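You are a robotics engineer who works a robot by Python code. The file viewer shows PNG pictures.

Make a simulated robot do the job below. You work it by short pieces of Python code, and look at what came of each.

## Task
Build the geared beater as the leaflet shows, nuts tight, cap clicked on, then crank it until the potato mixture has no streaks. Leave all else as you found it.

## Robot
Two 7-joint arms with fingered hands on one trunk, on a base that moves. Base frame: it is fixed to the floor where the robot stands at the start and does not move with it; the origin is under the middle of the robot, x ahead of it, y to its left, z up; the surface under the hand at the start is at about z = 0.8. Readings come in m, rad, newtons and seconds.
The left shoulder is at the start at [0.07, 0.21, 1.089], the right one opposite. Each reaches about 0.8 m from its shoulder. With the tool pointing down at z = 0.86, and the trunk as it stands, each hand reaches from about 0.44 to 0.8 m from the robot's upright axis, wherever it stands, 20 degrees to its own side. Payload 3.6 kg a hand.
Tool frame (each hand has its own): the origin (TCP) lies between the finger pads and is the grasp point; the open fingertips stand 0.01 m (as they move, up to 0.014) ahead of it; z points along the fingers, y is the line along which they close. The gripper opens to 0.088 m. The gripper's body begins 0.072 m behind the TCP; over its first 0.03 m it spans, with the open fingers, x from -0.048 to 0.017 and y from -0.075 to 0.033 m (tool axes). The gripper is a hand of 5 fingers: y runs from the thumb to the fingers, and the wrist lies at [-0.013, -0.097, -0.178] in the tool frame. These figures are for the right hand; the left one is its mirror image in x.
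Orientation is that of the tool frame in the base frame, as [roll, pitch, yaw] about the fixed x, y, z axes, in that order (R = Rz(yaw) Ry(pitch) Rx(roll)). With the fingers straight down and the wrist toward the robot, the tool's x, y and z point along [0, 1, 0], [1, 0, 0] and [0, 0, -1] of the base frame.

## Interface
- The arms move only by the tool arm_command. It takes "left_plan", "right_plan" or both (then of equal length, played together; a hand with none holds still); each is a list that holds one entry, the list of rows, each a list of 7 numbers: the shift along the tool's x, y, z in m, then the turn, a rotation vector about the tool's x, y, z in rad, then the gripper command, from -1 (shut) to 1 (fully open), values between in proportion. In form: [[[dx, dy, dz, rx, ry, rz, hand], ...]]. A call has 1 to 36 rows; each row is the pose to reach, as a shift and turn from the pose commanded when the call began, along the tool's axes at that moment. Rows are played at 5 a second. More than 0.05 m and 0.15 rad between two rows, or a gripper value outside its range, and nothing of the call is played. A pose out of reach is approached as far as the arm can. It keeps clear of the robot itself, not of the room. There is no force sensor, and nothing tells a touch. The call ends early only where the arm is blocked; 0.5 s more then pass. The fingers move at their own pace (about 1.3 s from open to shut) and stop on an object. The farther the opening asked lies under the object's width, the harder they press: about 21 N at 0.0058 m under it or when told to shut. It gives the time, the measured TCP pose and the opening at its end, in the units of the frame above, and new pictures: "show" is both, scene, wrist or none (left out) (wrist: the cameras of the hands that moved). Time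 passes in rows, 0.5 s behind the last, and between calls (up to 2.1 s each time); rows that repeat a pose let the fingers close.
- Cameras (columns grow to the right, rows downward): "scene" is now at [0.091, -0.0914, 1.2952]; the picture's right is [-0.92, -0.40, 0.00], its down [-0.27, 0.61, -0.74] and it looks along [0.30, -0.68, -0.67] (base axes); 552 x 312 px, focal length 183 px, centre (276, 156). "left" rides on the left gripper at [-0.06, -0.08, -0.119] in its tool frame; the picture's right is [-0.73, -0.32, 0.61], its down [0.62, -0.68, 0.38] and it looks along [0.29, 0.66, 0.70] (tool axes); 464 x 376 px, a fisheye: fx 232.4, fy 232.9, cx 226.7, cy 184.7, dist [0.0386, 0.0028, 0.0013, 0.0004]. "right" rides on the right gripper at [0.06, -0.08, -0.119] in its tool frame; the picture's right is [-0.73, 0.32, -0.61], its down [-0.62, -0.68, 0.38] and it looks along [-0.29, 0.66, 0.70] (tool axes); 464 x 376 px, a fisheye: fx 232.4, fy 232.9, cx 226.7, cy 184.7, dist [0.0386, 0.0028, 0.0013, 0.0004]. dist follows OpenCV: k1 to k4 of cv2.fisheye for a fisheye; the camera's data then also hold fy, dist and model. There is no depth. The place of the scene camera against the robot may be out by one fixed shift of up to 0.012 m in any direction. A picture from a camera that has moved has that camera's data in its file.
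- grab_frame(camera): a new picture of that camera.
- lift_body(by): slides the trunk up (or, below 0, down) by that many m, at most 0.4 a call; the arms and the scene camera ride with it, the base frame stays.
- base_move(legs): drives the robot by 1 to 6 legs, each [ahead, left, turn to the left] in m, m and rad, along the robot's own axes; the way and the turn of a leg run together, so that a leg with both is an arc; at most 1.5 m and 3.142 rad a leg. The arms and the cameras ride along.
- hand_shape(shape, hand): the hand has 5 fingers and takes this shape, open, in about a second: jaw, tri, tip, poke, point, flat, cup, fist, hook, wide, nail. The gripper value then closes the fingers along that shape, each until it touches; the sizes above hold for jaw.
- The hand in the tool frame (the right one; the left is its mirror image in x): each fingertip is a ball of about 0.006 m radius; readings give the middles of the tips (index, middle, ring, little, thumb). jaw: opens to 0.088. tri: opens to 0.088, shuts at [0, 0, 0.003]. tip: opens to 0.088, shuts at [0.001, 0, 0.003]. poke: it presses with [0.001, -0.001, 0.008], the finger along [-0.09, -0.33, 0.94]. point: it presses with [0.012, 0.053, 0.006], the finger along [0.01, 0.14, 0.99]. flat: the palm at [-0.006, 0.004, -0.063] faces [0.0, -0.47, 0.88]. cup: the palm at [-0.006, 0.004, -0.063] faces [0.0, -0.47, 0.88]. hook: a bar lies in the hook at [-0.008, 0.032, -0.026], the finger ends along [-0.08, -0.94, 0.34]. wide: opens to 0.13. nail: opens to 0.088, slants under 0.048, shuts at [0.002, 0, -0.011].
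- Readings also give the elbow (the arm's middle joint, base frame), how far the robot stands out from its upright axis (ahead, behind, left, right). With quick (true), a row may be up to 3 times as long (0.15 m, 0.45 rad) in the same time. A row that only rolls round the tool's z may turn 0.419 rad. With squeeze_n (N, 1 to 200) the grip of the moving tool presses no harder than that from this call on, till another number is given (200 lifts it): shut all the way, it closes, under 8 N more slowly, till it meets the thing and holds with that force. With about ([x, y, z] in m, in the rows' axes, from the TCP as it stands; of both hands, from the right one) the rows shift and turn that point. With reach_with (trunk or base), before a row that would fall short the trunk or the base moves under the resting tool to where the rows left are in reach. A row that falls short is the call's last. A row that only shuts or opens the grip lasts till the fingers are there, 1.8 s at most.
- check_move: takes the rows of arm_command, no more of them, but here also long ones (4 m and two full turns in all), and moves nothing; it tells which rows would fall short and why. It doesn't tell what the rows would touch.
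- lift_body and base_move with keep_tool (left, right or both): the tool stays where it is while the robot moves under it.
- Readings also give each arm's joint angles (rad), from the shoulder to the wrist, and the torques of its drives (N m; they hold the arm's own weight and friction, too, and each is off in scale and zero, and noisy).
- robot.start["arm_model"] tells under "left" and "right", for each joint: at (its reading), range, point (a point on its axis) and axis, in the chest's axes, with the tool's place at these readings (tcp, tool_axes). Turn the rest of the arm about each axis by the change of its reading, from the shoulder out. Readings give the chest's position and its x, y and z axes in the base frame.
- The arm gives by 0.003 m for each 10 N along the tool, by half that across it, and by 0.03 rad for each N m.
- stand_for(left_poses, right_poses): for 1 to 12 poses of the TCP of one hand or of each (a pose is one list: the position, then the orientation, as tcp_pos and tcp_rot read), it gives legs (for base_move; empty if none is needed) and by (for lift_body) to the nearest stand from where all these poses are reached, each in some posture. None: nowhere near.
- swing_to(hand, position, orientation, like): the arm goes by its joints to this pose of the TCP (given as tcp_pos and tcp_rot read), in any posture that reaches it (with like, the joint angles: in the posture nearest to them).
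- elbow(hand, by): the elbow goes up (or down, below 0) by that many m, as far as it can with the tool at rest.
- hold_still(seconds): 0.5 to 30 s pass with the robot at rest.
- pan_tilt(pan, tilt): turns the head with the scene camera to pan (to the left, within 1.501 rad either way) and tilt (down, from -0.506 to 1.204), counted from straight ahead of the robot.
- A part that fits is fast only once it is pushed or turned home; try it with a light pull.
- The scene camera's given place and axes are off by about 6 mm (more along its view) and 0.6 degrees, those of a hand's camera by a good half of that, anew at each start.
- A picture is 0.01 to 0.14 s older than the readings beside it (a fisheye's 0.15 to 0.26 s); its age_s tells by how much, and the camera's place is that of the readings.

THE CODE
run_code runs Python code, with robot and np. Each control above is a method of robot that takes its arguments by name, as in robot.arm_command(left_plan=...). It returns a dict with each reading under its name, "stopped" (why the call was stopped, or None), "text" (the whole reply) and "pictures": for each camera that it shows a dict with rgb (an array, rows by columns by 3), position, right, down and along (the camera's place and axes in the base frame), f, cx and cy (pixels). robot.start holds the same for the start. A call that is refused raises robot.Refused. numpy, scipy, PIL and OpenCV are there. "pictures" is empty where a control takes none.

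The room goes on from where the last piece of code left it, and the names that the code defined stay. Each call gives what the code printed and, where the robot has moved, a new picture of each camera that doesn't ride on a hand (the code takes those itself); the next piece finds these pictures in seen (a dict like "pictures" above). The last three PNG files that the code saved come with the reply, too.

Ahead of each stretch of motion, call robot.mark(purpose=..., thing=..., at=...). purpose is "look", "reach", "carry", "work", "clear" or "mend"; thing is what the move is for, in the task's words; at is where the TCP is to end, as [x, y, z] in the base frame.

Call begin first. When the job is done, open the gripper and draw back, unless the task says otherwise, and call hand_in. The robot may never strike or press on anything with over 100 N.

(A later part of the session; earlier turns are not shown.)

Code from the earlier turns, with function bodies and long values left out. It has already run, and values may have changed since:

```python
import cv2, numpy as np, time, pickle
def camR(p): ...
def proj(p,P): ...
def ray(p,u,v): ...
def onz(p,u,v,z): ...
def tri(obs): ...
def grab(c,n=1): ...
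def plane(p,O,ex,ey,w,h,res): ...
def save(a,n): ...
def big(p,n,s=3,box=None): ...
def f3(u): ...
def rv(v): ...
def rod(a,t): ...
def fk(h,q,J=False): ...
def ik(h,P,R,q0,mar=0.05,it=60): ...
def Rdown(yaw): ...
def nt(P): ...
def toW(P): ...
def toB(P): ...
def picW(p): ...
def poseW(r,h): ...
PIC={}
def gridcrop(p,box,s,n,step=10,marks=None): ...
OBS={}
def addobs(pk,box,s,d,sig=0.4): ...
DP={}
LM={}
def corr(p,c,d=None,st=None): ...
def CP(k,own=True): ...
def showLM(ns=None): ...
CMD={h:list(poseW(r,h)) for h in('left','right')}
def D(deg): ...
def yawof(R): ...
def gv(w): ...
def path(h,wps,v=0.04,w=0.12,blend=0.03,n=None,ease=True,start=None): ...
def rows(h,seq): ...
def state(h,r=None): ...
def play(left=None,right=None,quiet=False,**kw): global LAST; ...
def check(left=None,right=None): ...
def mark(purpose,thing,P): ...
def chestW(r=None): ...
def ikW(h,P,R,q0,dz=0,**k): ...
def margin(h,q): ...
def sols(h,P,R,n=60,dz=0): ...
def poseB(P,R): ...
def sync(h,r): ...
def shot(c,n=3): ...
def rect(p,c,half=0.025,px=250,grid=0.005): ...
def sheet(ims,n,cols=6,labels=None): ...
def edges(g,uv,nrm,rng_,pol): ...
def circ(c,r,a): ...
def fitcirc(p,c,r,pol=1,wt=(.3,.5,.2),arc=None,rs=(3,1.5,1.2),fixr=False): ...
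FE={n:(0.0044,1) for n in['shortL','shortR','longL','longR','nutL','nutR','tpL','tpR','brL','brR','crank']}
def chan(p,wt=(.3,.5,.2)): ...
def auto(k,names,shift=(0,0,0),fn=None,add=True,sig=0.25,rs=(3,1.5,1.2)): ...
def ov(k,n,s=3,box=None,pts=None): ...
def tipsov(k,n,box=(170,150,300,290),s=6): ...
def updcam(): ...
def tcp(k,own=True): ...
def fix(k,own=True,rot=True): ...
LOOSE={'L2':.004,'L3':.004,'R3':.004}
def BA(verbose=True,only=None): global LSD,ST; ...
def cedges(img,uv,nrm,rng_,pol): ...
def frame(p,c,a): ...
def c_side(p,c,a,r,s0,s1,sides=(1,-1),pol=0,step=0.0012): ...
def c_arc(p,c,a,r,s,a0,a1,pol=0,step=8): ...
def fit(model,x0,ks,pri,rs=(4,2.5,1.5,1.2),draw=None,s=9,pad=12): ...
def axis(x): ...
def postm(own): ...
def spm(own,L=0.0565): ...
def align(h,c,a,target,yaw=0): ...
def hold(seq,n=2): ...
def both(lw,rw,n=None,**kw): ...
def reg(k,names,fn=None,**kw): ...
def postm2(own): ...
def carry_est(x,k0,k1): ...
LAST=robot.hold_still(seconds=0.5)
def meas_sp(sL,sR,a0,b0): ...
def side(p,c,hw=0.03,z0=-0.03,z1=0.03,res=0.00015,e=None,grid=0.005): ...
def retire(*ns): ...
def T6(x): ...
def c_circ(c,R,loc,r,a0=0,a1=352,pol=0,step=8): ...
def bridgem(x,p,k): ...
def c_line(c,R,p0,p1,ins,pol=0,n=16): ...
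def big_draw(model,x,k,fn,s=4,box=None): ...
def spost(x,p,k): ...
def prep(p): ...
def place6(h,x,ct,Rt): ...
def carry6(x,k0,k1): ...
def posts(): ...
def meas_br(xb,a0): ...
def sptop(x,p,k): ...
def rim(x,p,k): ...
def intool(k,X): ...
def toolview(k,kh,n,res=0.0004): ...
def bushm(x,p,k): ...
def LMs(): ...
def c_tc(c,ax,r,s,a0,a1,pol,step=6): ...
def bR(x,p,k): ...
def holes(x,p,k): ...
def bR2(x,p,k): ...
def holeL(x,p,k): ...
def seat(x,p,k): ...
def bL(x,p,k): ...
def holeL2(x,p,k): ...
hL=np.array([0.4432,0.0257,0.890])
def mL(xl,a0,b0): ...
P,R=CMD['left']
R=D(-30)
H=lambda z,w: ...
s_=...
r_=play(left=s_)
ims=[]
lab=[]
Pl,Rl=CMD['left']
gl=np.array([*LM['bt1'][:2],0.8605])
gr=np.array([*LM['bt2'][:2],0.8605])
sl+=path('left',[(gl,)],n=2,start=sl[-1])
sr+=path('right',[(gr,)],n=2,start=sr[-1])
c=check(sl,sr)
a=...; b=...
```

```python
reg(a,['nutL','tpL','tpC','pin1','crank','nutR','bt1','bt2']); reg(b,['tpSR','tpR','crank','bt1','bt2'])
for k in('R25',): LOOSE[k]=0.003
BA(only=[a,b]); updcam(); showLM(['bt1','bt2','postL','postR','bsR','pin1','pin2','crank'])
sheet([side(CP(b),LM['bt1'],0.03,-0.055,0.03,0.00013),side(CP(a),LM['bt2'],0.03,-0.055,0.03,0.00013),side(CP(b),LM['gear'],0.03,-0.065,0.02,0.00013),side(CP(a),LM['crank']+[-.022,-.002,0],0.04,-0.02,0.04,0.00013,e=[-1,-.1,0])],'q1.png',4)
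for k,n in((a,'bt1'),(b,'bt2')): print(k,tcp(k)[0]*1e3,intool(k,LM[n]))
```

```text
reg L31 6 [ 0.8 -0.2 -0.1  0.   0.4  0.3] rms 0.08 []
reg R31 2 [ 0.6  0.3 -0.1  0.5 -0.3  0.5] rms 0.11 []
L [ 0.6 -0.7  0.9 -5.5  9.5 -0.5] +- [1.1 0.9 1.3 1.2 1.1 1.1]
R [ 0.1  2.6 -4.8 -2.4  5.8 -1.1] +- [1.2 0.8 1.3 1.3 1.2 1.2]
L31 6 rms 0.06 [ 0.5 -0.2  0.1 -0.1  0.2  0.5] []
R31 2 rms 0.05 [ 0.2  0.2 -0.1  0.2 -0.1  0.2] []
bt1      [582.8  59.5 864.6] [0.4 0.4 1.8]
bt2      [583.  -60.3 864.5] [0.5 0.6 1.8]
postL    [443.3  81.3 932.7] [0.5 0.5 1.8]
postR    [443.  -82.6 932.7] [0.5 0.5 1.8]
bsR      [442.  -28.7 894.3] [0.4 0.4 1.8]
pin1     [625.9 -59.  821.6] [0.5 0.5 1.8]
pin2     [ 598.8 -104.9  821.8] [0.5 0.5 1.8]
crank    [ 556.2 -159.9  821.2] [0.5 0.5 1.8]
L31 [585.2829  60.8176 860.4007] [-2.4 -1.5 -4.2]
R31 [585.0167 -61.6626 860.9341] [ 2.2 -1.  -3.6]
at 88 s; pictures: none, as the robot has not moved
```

View /workdir/runs/start0/q1.png

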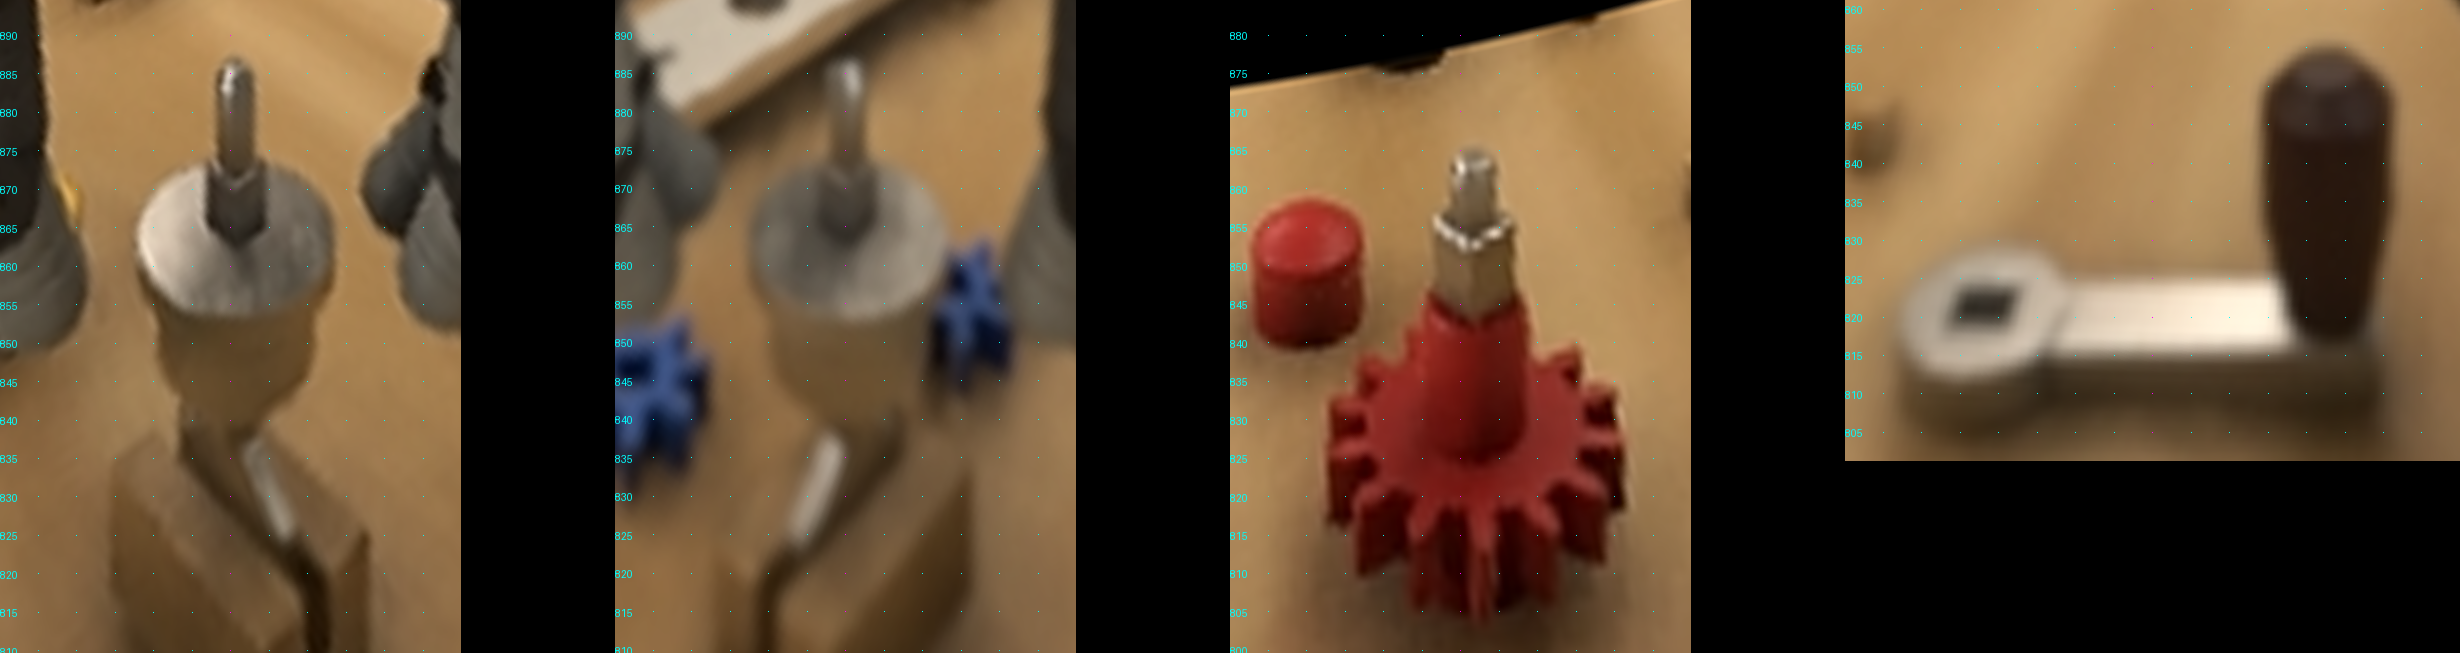

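```python
fix(a);fix(b)
gl=np.array([*LM['bt1'][:2],0.8602]); gr=np.array([*LM['bt2'][:2],0.8602])
play([(gl,D(-30),.036),(gl,D(-30),.034),(gl,D(-30),0)],[(gr,D(30),.036),(gr,D(30),.034),(gr,D(30),0)],squeeze_n=9)
print(LAST['left_fingertips'],LAST['right_fingertips'])
a=shot('L');b=shot('R');print(a,b)
sheet([ov(a,None,5,(190,170,300,280),{}),ov(b,None,5,(155,170,265,280),{}),ov(a,None,5,(250,30,360,140),{}),ov(b,None,5,(95,30,205,140),{})],'w2.png',2)
```

```text
fix L31 [ 1.5  1.7 -0.1] [-1.8  0.6 -1.5]
fix R31 [ 1.  -0.9  0.4] [-2.1 -2.9 -0.9]
l: at [583.2  59.9 859. ] yaw -30.1 meas-cmd [ 0.4  0.4 -1.2] rot [-1. -0. -2.] w 18.0 q [1.361, 0.461, -1.916, 1.44, 0.878, -0.602, 0.885]
r: at [582.8 -60.1 858.8] yaw 30.0 meas-cmd [-0.3  0.1 -1.4] rot [-2.  8. -0.] w 17.0 q [1.138, 0.536, -1.569, 1.463, 0.826, -0.766, 0.665]
[[-0.0078, 0.0143, 0.0034], [0.0075, 0.0141, 0.0026], [0.0206, -0.006, -0.0518], [0.0298, -0.0064, -0.0563], [0.0002, -0.0137, 0.0016]] [[0.0069, 0.013, 0.0032], [-0.0067, 0.0151, 0.0026], [-0.0213, -0.0058, -0.0522], [-0.0303, -0.007, -0.0573], [0.0004, -0.0131, 0.0018]]
L32 R32
at 90 s; pictures: scene, w2.png
```

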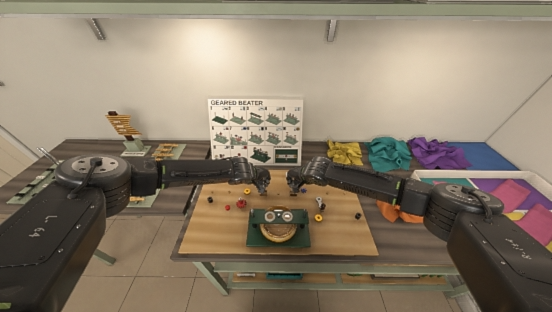

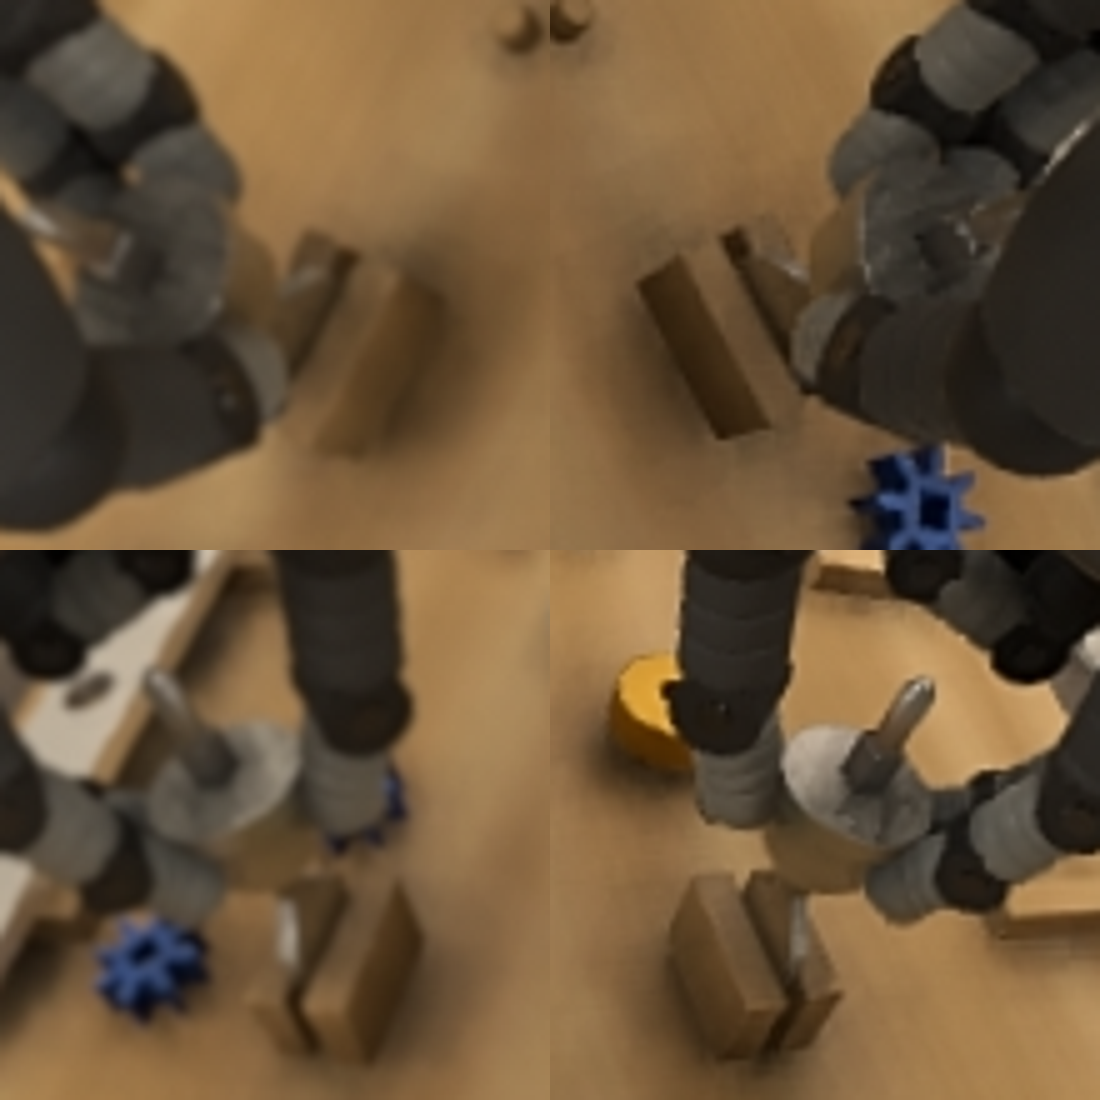

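```python
retire('bt1','bt2'); Pl,Rl=CMD['left'];Pr,Rr=CMD['right']
tr=np.array([*LM['bsR'][:2],0.952]); mark('carry','beaters',tr)
sl=path('left',[(Pl+[0,0,0.03],)],v=0.011,ease=False); sr=path('right',[(Pr+[0,0,0.03],)],v=0.011,ease=False)
sr+=path('right',[(Pr+[-0.005,0,0.1],),(tr+[0.02,-0.003,0.006],),(tr,D(30))],v=0.028,start=sr[-1])
sl+=path('left',[(Pl+[-0.005,0.005,0.1],D(-42)),([0.49,0.105,0.97],D(-70))],v=0.028,start=sl[-1])
play(sl,hold(sr,3))
a=shot('L');b=shot('R');print(a,b,LAST['left_fingertips'],LAST['right_fingertips']); ov(a,'x7.png',pts=LMs());ov(b,'x8.png',pts=LMs())
```

```text
l: at [489.3 104.8 968.7] yaw -69.9 meas-cmd [-0.7 -0.2 -1.3] rot [-3.  1.  1.] w 18.1 q [1.6, 0.819, -1.904, 1.841, 1.707, -0.635, -0.325]
r: at [442.1 -28.7 952.6] yaw 30.0 meas-cmd [0.1 0.  0.6] rot [-5.  8. -0.] w 16.9 q [1.208, 0.681, -1.56, 2.159, 0.66, -1.204, 1.08]
L33 R33 [[-0.0067, 0.0128, 0.0021], [0.0075, 0.0141, 0.0026], [0.0213, -0.0042, -0.0548], [0.0313, -0.0047, -0.058], [0.0001, -0.0123, 0.0024]] [[0.0069, 0.013, 0.0032], [-0.0067, 0.0151, 0.0026], [-0.0222, -0.006, -0.0546], [-0.03, -0.0066, -0.0581], [0.0004, -0.0131, 0.0018]]
at 93 s; pictures: scene, x7.png, x8.png
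```

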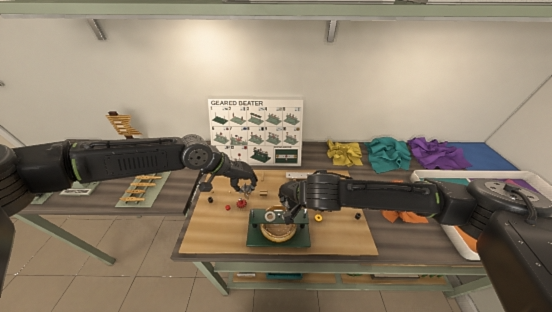

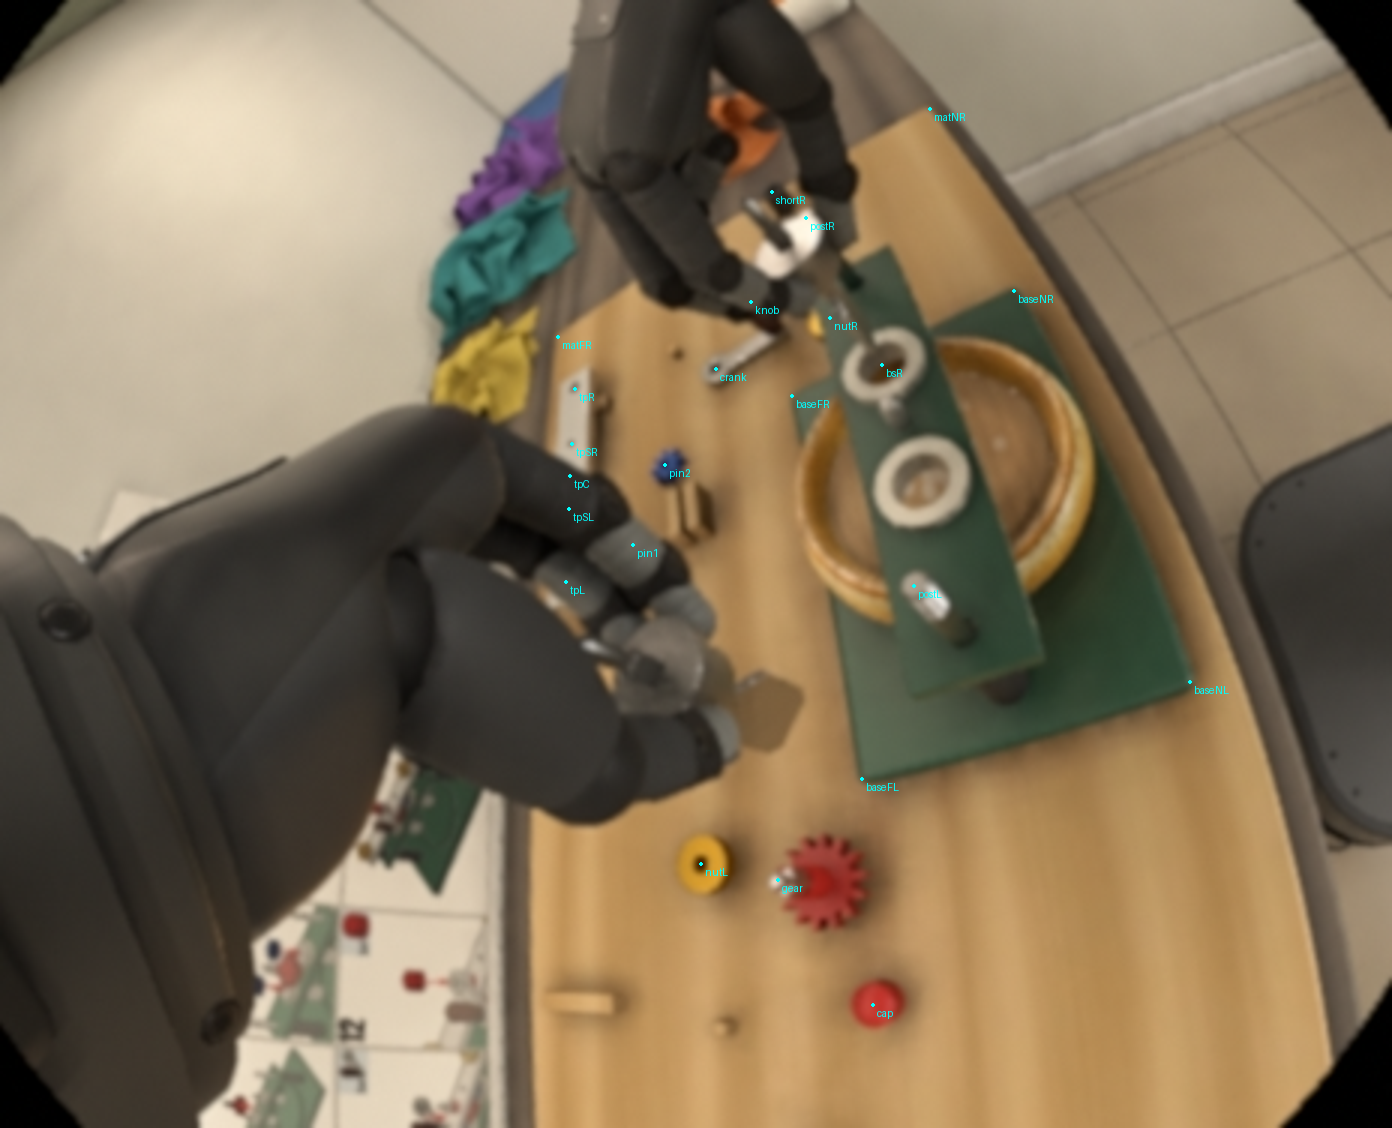

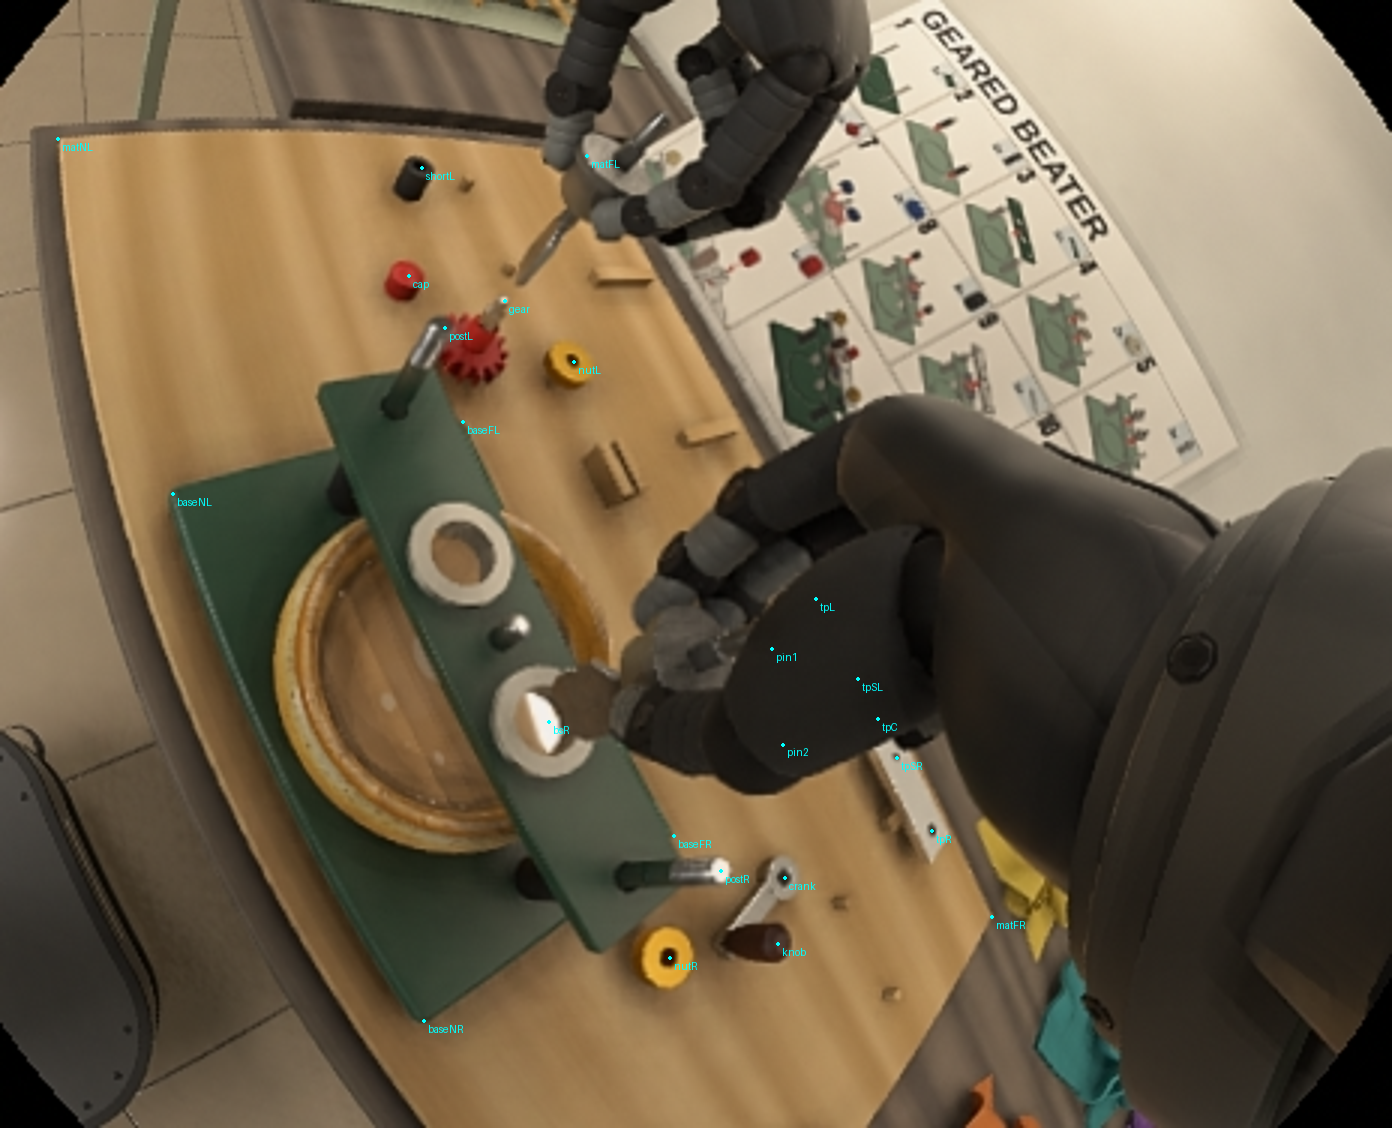

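```python
LM['bsL']=np.array([0.4423,0.0262,0.8943]); FE['bsL']=(.0104,1)
reg(a,['nutL','tpR','crank','pin2']); reg(b,['nutR','nutL','tpR','tpSR','crank','shortL'])
dr=[]; xs=fit(seat,[*LM['bsL']*1e3,0,0,0],[a,b],[3,3,3,100,100,.1],draw=dr,rs=(2.5,1.5,1.2)); LM['bsL']=xs[:3]*1e-3
for k in(a,b): OBS[(k,'bsL')]=(*proj(CP(k),LM['bsL']),.25)
cR=np.array([*LM['bsR'][:2],0.93])
sheet([side(CP(a),cR,0.025,-0.045,0.06,0.00014),side(CP(b),cR,0.025,-0.045,0.06,0.00014,e=[0,-1,0]),side(CP(b),tcp(a)[0],0.025,-0.065,0.04,0.00014),side(CP(a),tcp(a)[0],0.025,-0.065,0.04,0.00014)],'q2.png',4)
sheet([gridcrop(PIC[a],(235,55,315,135),10,None),gridcrop(PIC[b],(160,185,260,265),10,None)],'q3.png')
```

```text
reg L33 4 [ 0.2 -0.4 -0.6  0.6  0.3  0.3] rms 0.13 []
reg R33 5 [ 1.  -0.4 -0.6 -0.2 -0.  -1.6] rms 0.10 []
  x [441.86  26.97 894.49   1.86   7.26  -0.01] sd [0.07 0.06 0.11 9.53 8.42 0.09] med 0.16 n 214/221
at 93 s; pictures: q2.png, q3.png
```

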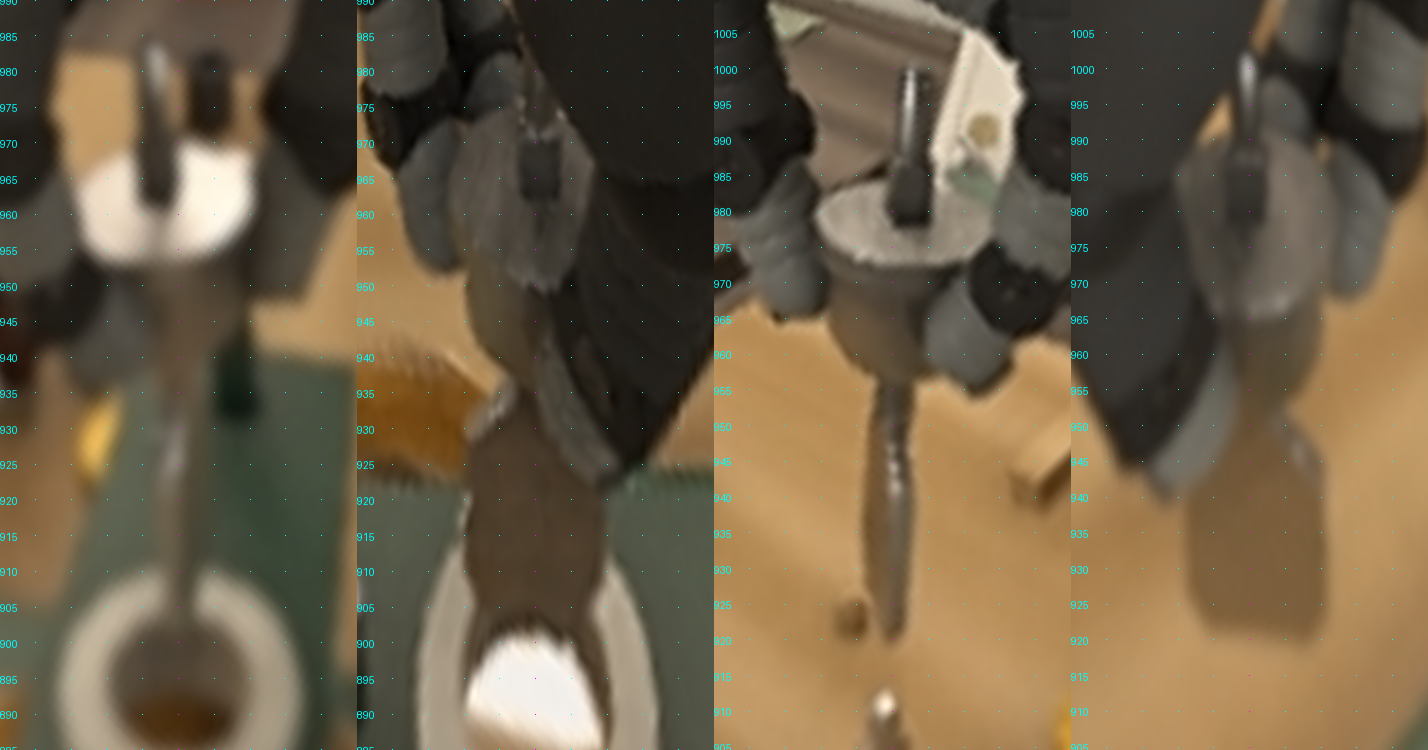

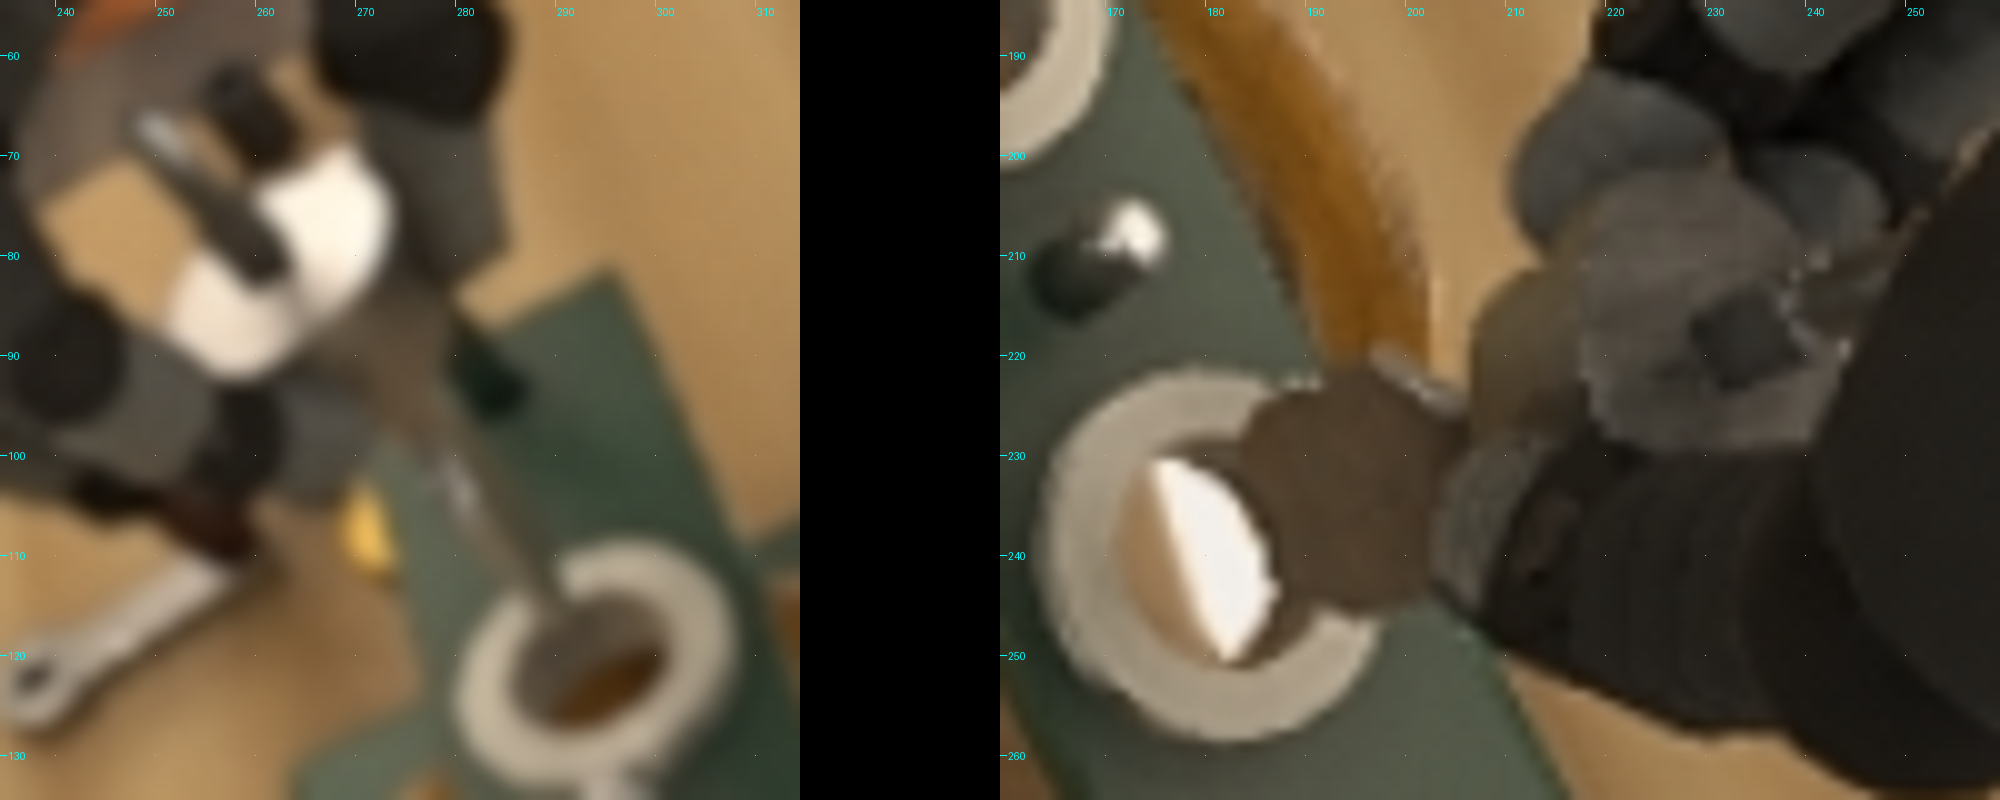

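```python
def Rax(ax,yaw):
    ax=ax/np.linalg.norm(ax); e1=np.array([np.cos(yaw),np.sin(yaw),0]); e1=e1-ax*(ax@e1); e1/=np.linalg.norm(e1); return np.stack([e1,np.cross(ax,e1),ax],1)
def beat(own,blade=True):
    sg=1 if own=='R' else -1
    def m(x,p,k):
        c=x[:3]*1e-3; ax=axis(x[3:5]); R=Rax(ax,x[5]*1e-3)
        if k[0]==own:
            o=c_tc(c,ax,12.8,0,*sorted((sg*30,sg*175)),0)+c_side(p,c,ax,.0101,-0.0165,-0.011,(-sg,),0)
            if blade: o+=c_line(c,R,[0,x[6]*sg,-50],[0,x[6]*sg,-37],[0,-sg,0])+c_line(c,R,[0,-x[6]*sg,-50],[0,-x[6]*sg,-39],[0,sg,0])
            return o
        return c_arc(p,c,ax,.0128,0,-70,70,0,6)+c_arc(p,c,ax,.0128,0,110,150,0,6)+c_arc(p,c,ax,.0128,0,210,250,0,6)+c_side(p,c,ax,.0023,0.012,0.020,pol=0,step=.0008)+(c_side(p,c,ax,.0024,-0.054,-0.036) if blade else [])
    return m
dr=[]; xr=fit(beat('R'),[443.9,-29,961.5,48,-5,0,9.8],[a,b],[2,2,2,50,50,1,.5],draw=dr,rs=(2,1.5,1.2)); sheet(dr,'q4.png')
```

```text
x [445.13 -29.52 961.11  73.2  -21.27  -0.     9.81] sd [0.11 0.12 0.15 4.01 3.43 1.   0.09] med 0.26 n 91/114
at 93 s; pictures: q4.png
```

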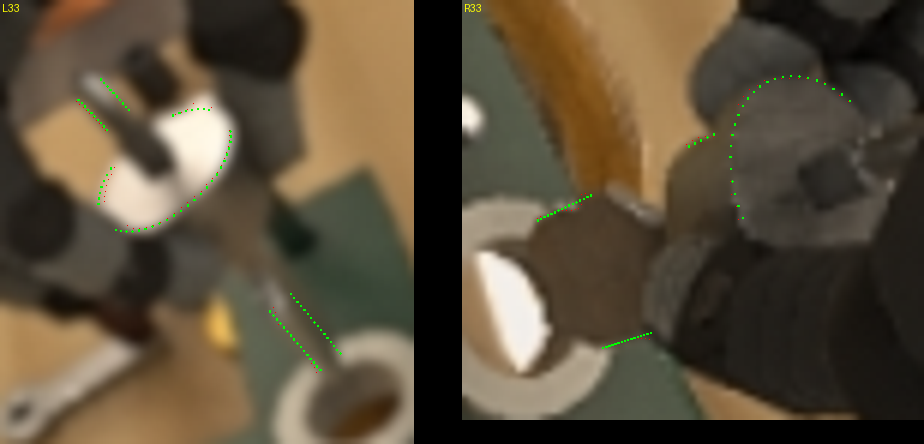

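```python
fix(b); xr[:5]=[444.7,-29.3,961.2,62,-16]; ax=axis(xr[3:5]); ax/=np.linalg.norm(ax)
T_=lambda z:align('right',xr[:3]*1e-3,ax,[*LM['bsR'][:2],z*1e-3])+(0,)
mark('work','beater (right)',T_(915)[0])
s_=path('right',[T_(957)],n=3)+[T_(z) for z in(954,950,945,938,930,923,918,915)]
play(right=hold(s_,3))
a0,b0=a,b; a=shot('L');b=shot('R');print(a,b,LAST['right_fingertips']); DP[a]=DP[a0].copy()
reg(a,['nutL','tpR','crank','pin2','bsL']); reg(b,['nutR','nutL','tpR','tpSR','crank','shortL','bsL'])
dr=[]; xr=fit(beat('R',False),carry_est(xr,b0,b),[a,b],[2,2,2,20,20,1,.5],draw=dr,rs=(2,1.5,1.2))
sheet([side(CP(a),LM['bsR'],0.03,-0.02,0.05,0.00013),side(CP(b),LM['bsR'],0.03,-0.025,0.045,0.00013,e=[0,-1,0])]+dr,'q5.png',4)
```

```text
fix R33 [0.5 0.1 0.2] [-3.   8.5 -0.8]
r: at [440.3 -28.  906.9] yaw 30.1 meas-cmd [-0.1  0.   1. ] rot [-1. -0.  1.] w 17.0 q [1.114, 0.665, -1.634, 2.119, 0.447, -1.161, 1.129]
L34 R34 [[0.0069, 0.013, 0.0032], [-0.0067, 0.0151, 0.0026], [-0.0211, -0.0042, -0.0547], [-0.0312, -0.0051, -0.0588], [0.0004, -0.0131, 0.0018]]
reg L34 5 [ 0.2 -0.4 -0.5  0.6  0.8  0.4] rms 0.12 []
reg R34 7 [0.4 0.1 0.2 0.2 1.  0.7] rms 0.25 [('crank', [0.1, -0.8])]
  x [442.23 -30.02 914.29  13.83 -16.41  -0.     9.81] sd [ 0.15  0.11  0.18  9.68 10.62  1.    0.5 ] med 0.17 n 69/70
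at 96 s; pictures: scene, q5.png
```

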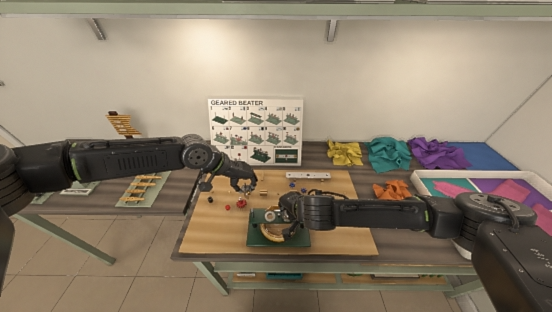

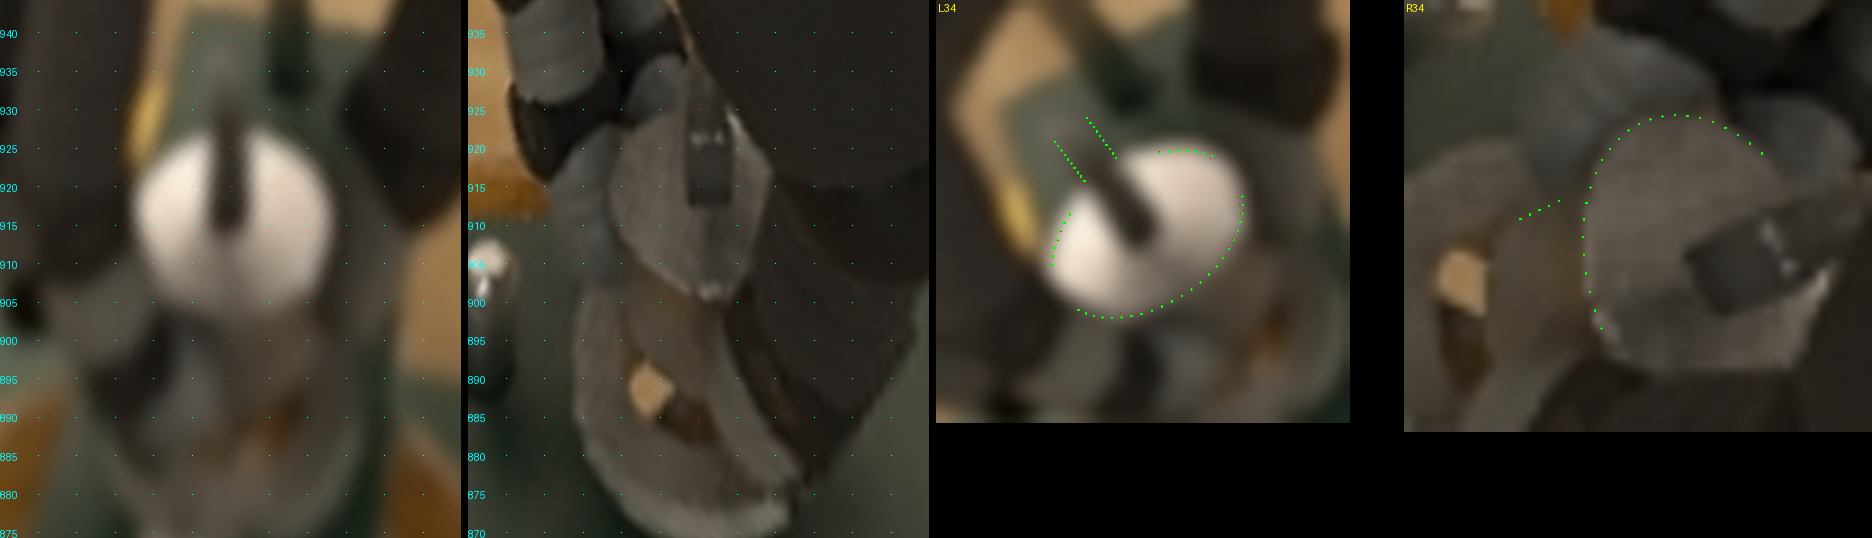

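```python
fix(b); P,R=CMD['right']; d=np.array([0,1.0,0])*1e-3
s_=[(P+d+[0,0,-z*1e-3],R,w) for z,w in((0.5,0),(2,0),(3.8,0),(3.8,0),(3.8,.034))]
play(right=hold(s_,1))
a0,b0=a,b; a=shot('L');b=shot('R');print(a,b,LAST['right_fingertips']); DP[a]=DP[a0].copy()
reg(a,['nutL','tpR','crank','pin2','bsL']); reg(b,['nutR','nutL','tpR','tpSR','shortL','bsL'])
sheet([side(CP(a),LM['bsR'],0.03,-0.02,0.05,0.00013),side(CP(b),LM['bsR'],0.03,-0.025,0.045,0.00013,e=[0,-1,0]),gridcrop(PIC[b],(170,185,260,265),8,None)],'q6.png',2)
```

```text
fix R34 [-0.3 -1.  -0.6] [1.  1.  1.2]
r: at [439.2 -28.1 902.7] yaw 30.1 meas-cmd [-1.  -0.1  1.2] rot [-2. -1.  0.] w 34.4 q [1.107, 0.66, -1.635, 2.112, 0.438, -1.155, 1.131]
L35 R35 [[0.0074, 0.0218, 0.0027], [-0.0076, 0.0225, 0.0031], [-0.0211, -0.0053, -0.0469], [-0.0306, -0.007, -0.052], [-0.0004, -0.0229, 0.0024]]
reg L35 5 [ 0.2 -0.3 -0.5  0.7  1.   0. ] rms 0.18 []
reg R35 6 [0.8 0.3 0.2 0.3 0.9 0.1] rms 0.13 []
at 99 s; pictures: scene, q6.png
```

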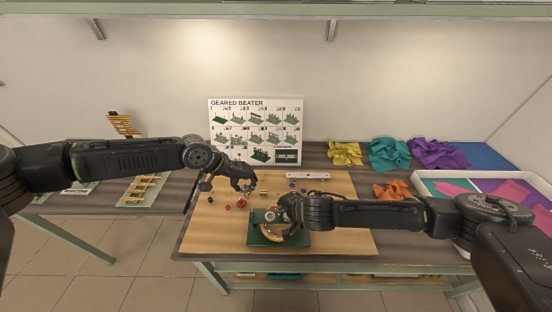

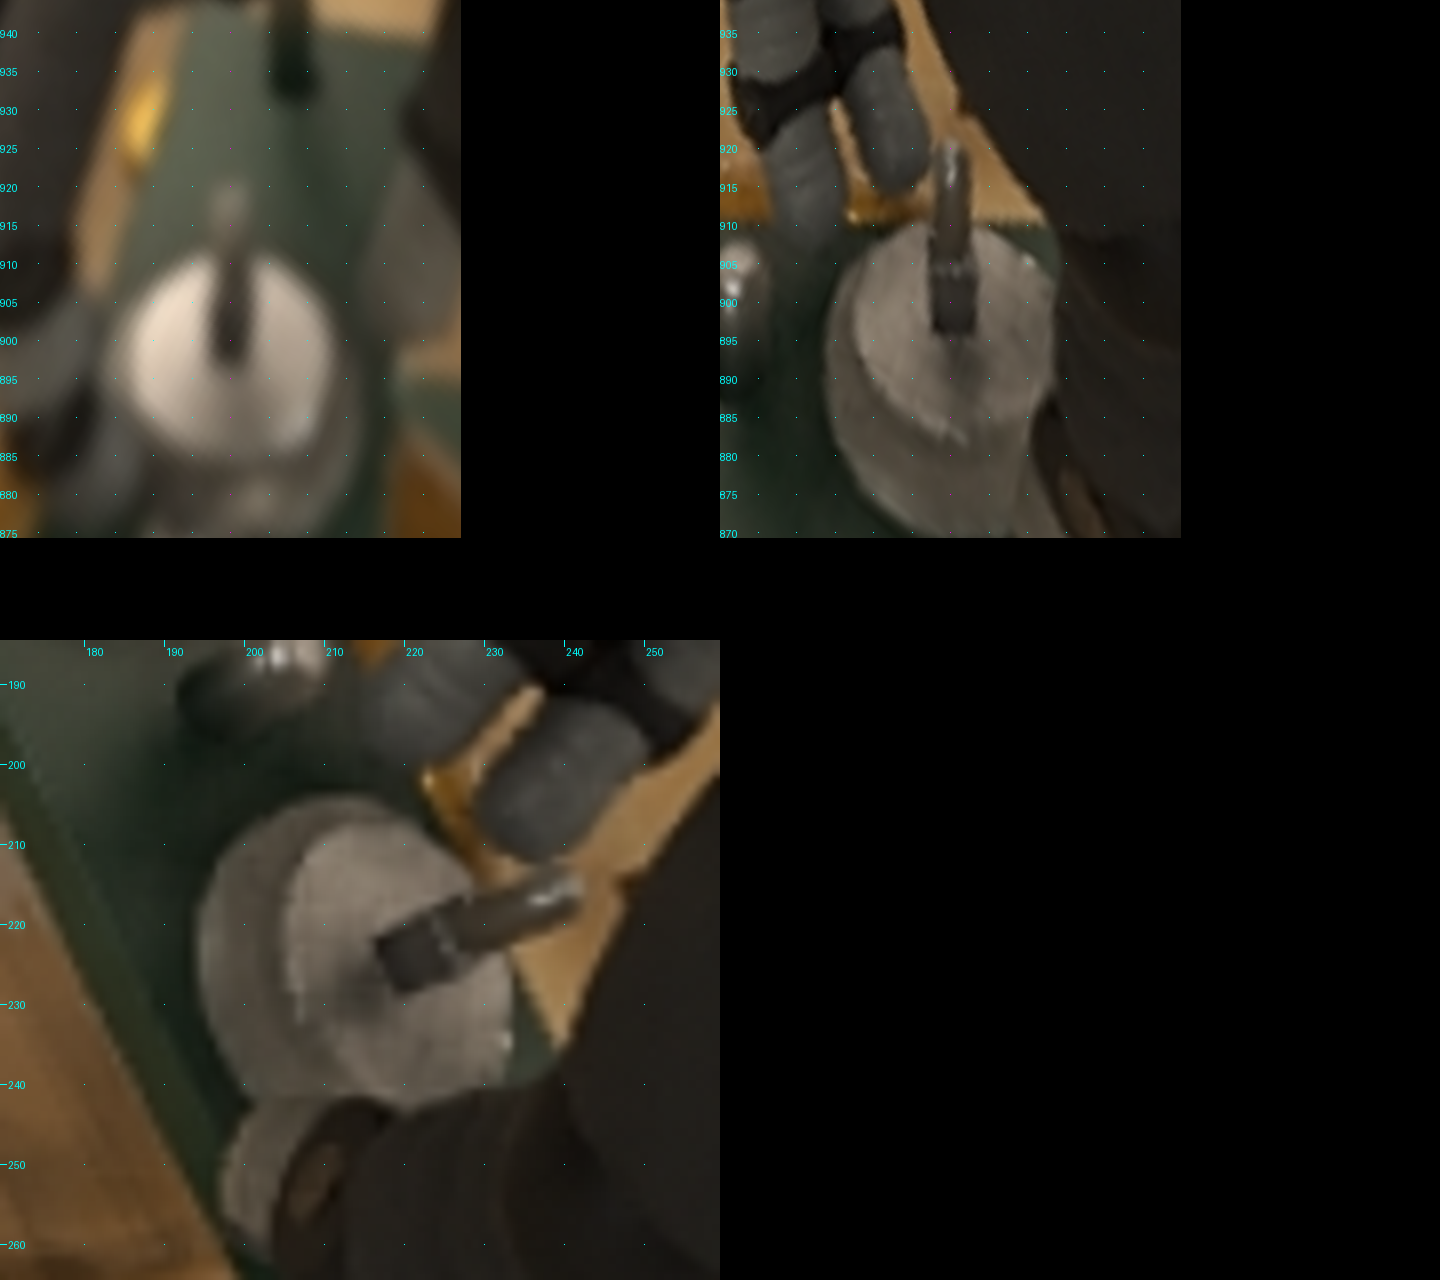

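```python
fix(b);fix(a); Pr,Rr=CMD['right'];Pl,Rl=CMD['left']
tl=np.array([*LM['bsL'][:2],0.952]); mark('carry','beater (left)',tl)
sr=path('right',[(Pr+[0,0,0.06],D(33),.036),([0.485,-0.105,0.955],D(70),0.036)],v=0.022,blend=0.02)
sl=[(Pl,Rl,0)]*2+path('left',[([0.478,0.045,0.962],D(-40)),(tl,D(-30))],v=0.02,blend=0.02)
play(hold(sl,3),sr)
a=shot('L');b=shot('R');print(a,b,LAST['left_fingertips'])
reg(a,['tpR','tpC','tpL','crank','pin2','pin1','shortL','nutR']); reg(b,['nutR','crank','pin2','tpSL','tpC','tpSR','tpR'])
cL=np.array([*LM['bsL'][:2],0.93])
dr=[]; xl=fit(beat('L'),[*cL[:2]*1e3+[1.5,1],962,30,10,0,9.8],[a,b],[3,3,3,80,80,1,.2],draw=dr,rs=(3,2,1.5,1.2))
sheet([side(CP(b),cL,0.025,-0.045,0.06,0.00014),side(CP(a),cL,0.025,-0.045,0.06,0.00014,e=[0,-1,0])]+dr,'q7.png',4)
ov(b,'q8.png',3,pts=LMs())
```

```text
fix R35 [0.1 0.1 0.6] [-0.4 -0.1 -0.9]
fix L35 [-1.4 -1.2 -0.3] [-2.9  1.7  1. ]
l: at [442.9  27.1 951.3] yaw -30.1 meas-cmd [ 1.1  0.1 -0.7] rot [ 5. -1. -1.] w 18.2 q [1.484, 0.602, -1.857, 2.138, 0.682, -1.068, 1.281]
r: at [ 484.8 -105.1  956. ] yaw 70.0 meas-cmd [-0.2 -0.1  1. ] rot [ 2. -5. -1.] w 35.7 q [1.374, 0.892, -1.651, 1.866, 1.562, -0.754, -0.307]
L36 R36 [[-0.0081, 0.0141, 0.0022], [0.0066, 0.014, 0.003], [0.0213, -0.0042, -0.0548], [0.0313, -0.0047, -0.058], [-0.0009, -0.013, 0.0019]]
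reg L36 8 [ 0.3 -0.9  0.8 -1.  -0.7  0. ] rms 0.10 []
reg R36 5 [-0.   0.3 -0.8  0.4  1.   0. ] rms 0.07 []
  x [444.24  27.76 959.88  51.8   33.47   0.     9.85] sd [0.09 0.1  0.13 3.29 2.94 1.   0.08] med 0.17 n 117/133
at 102 s; pictures: scene, q7.png, q8.png
```

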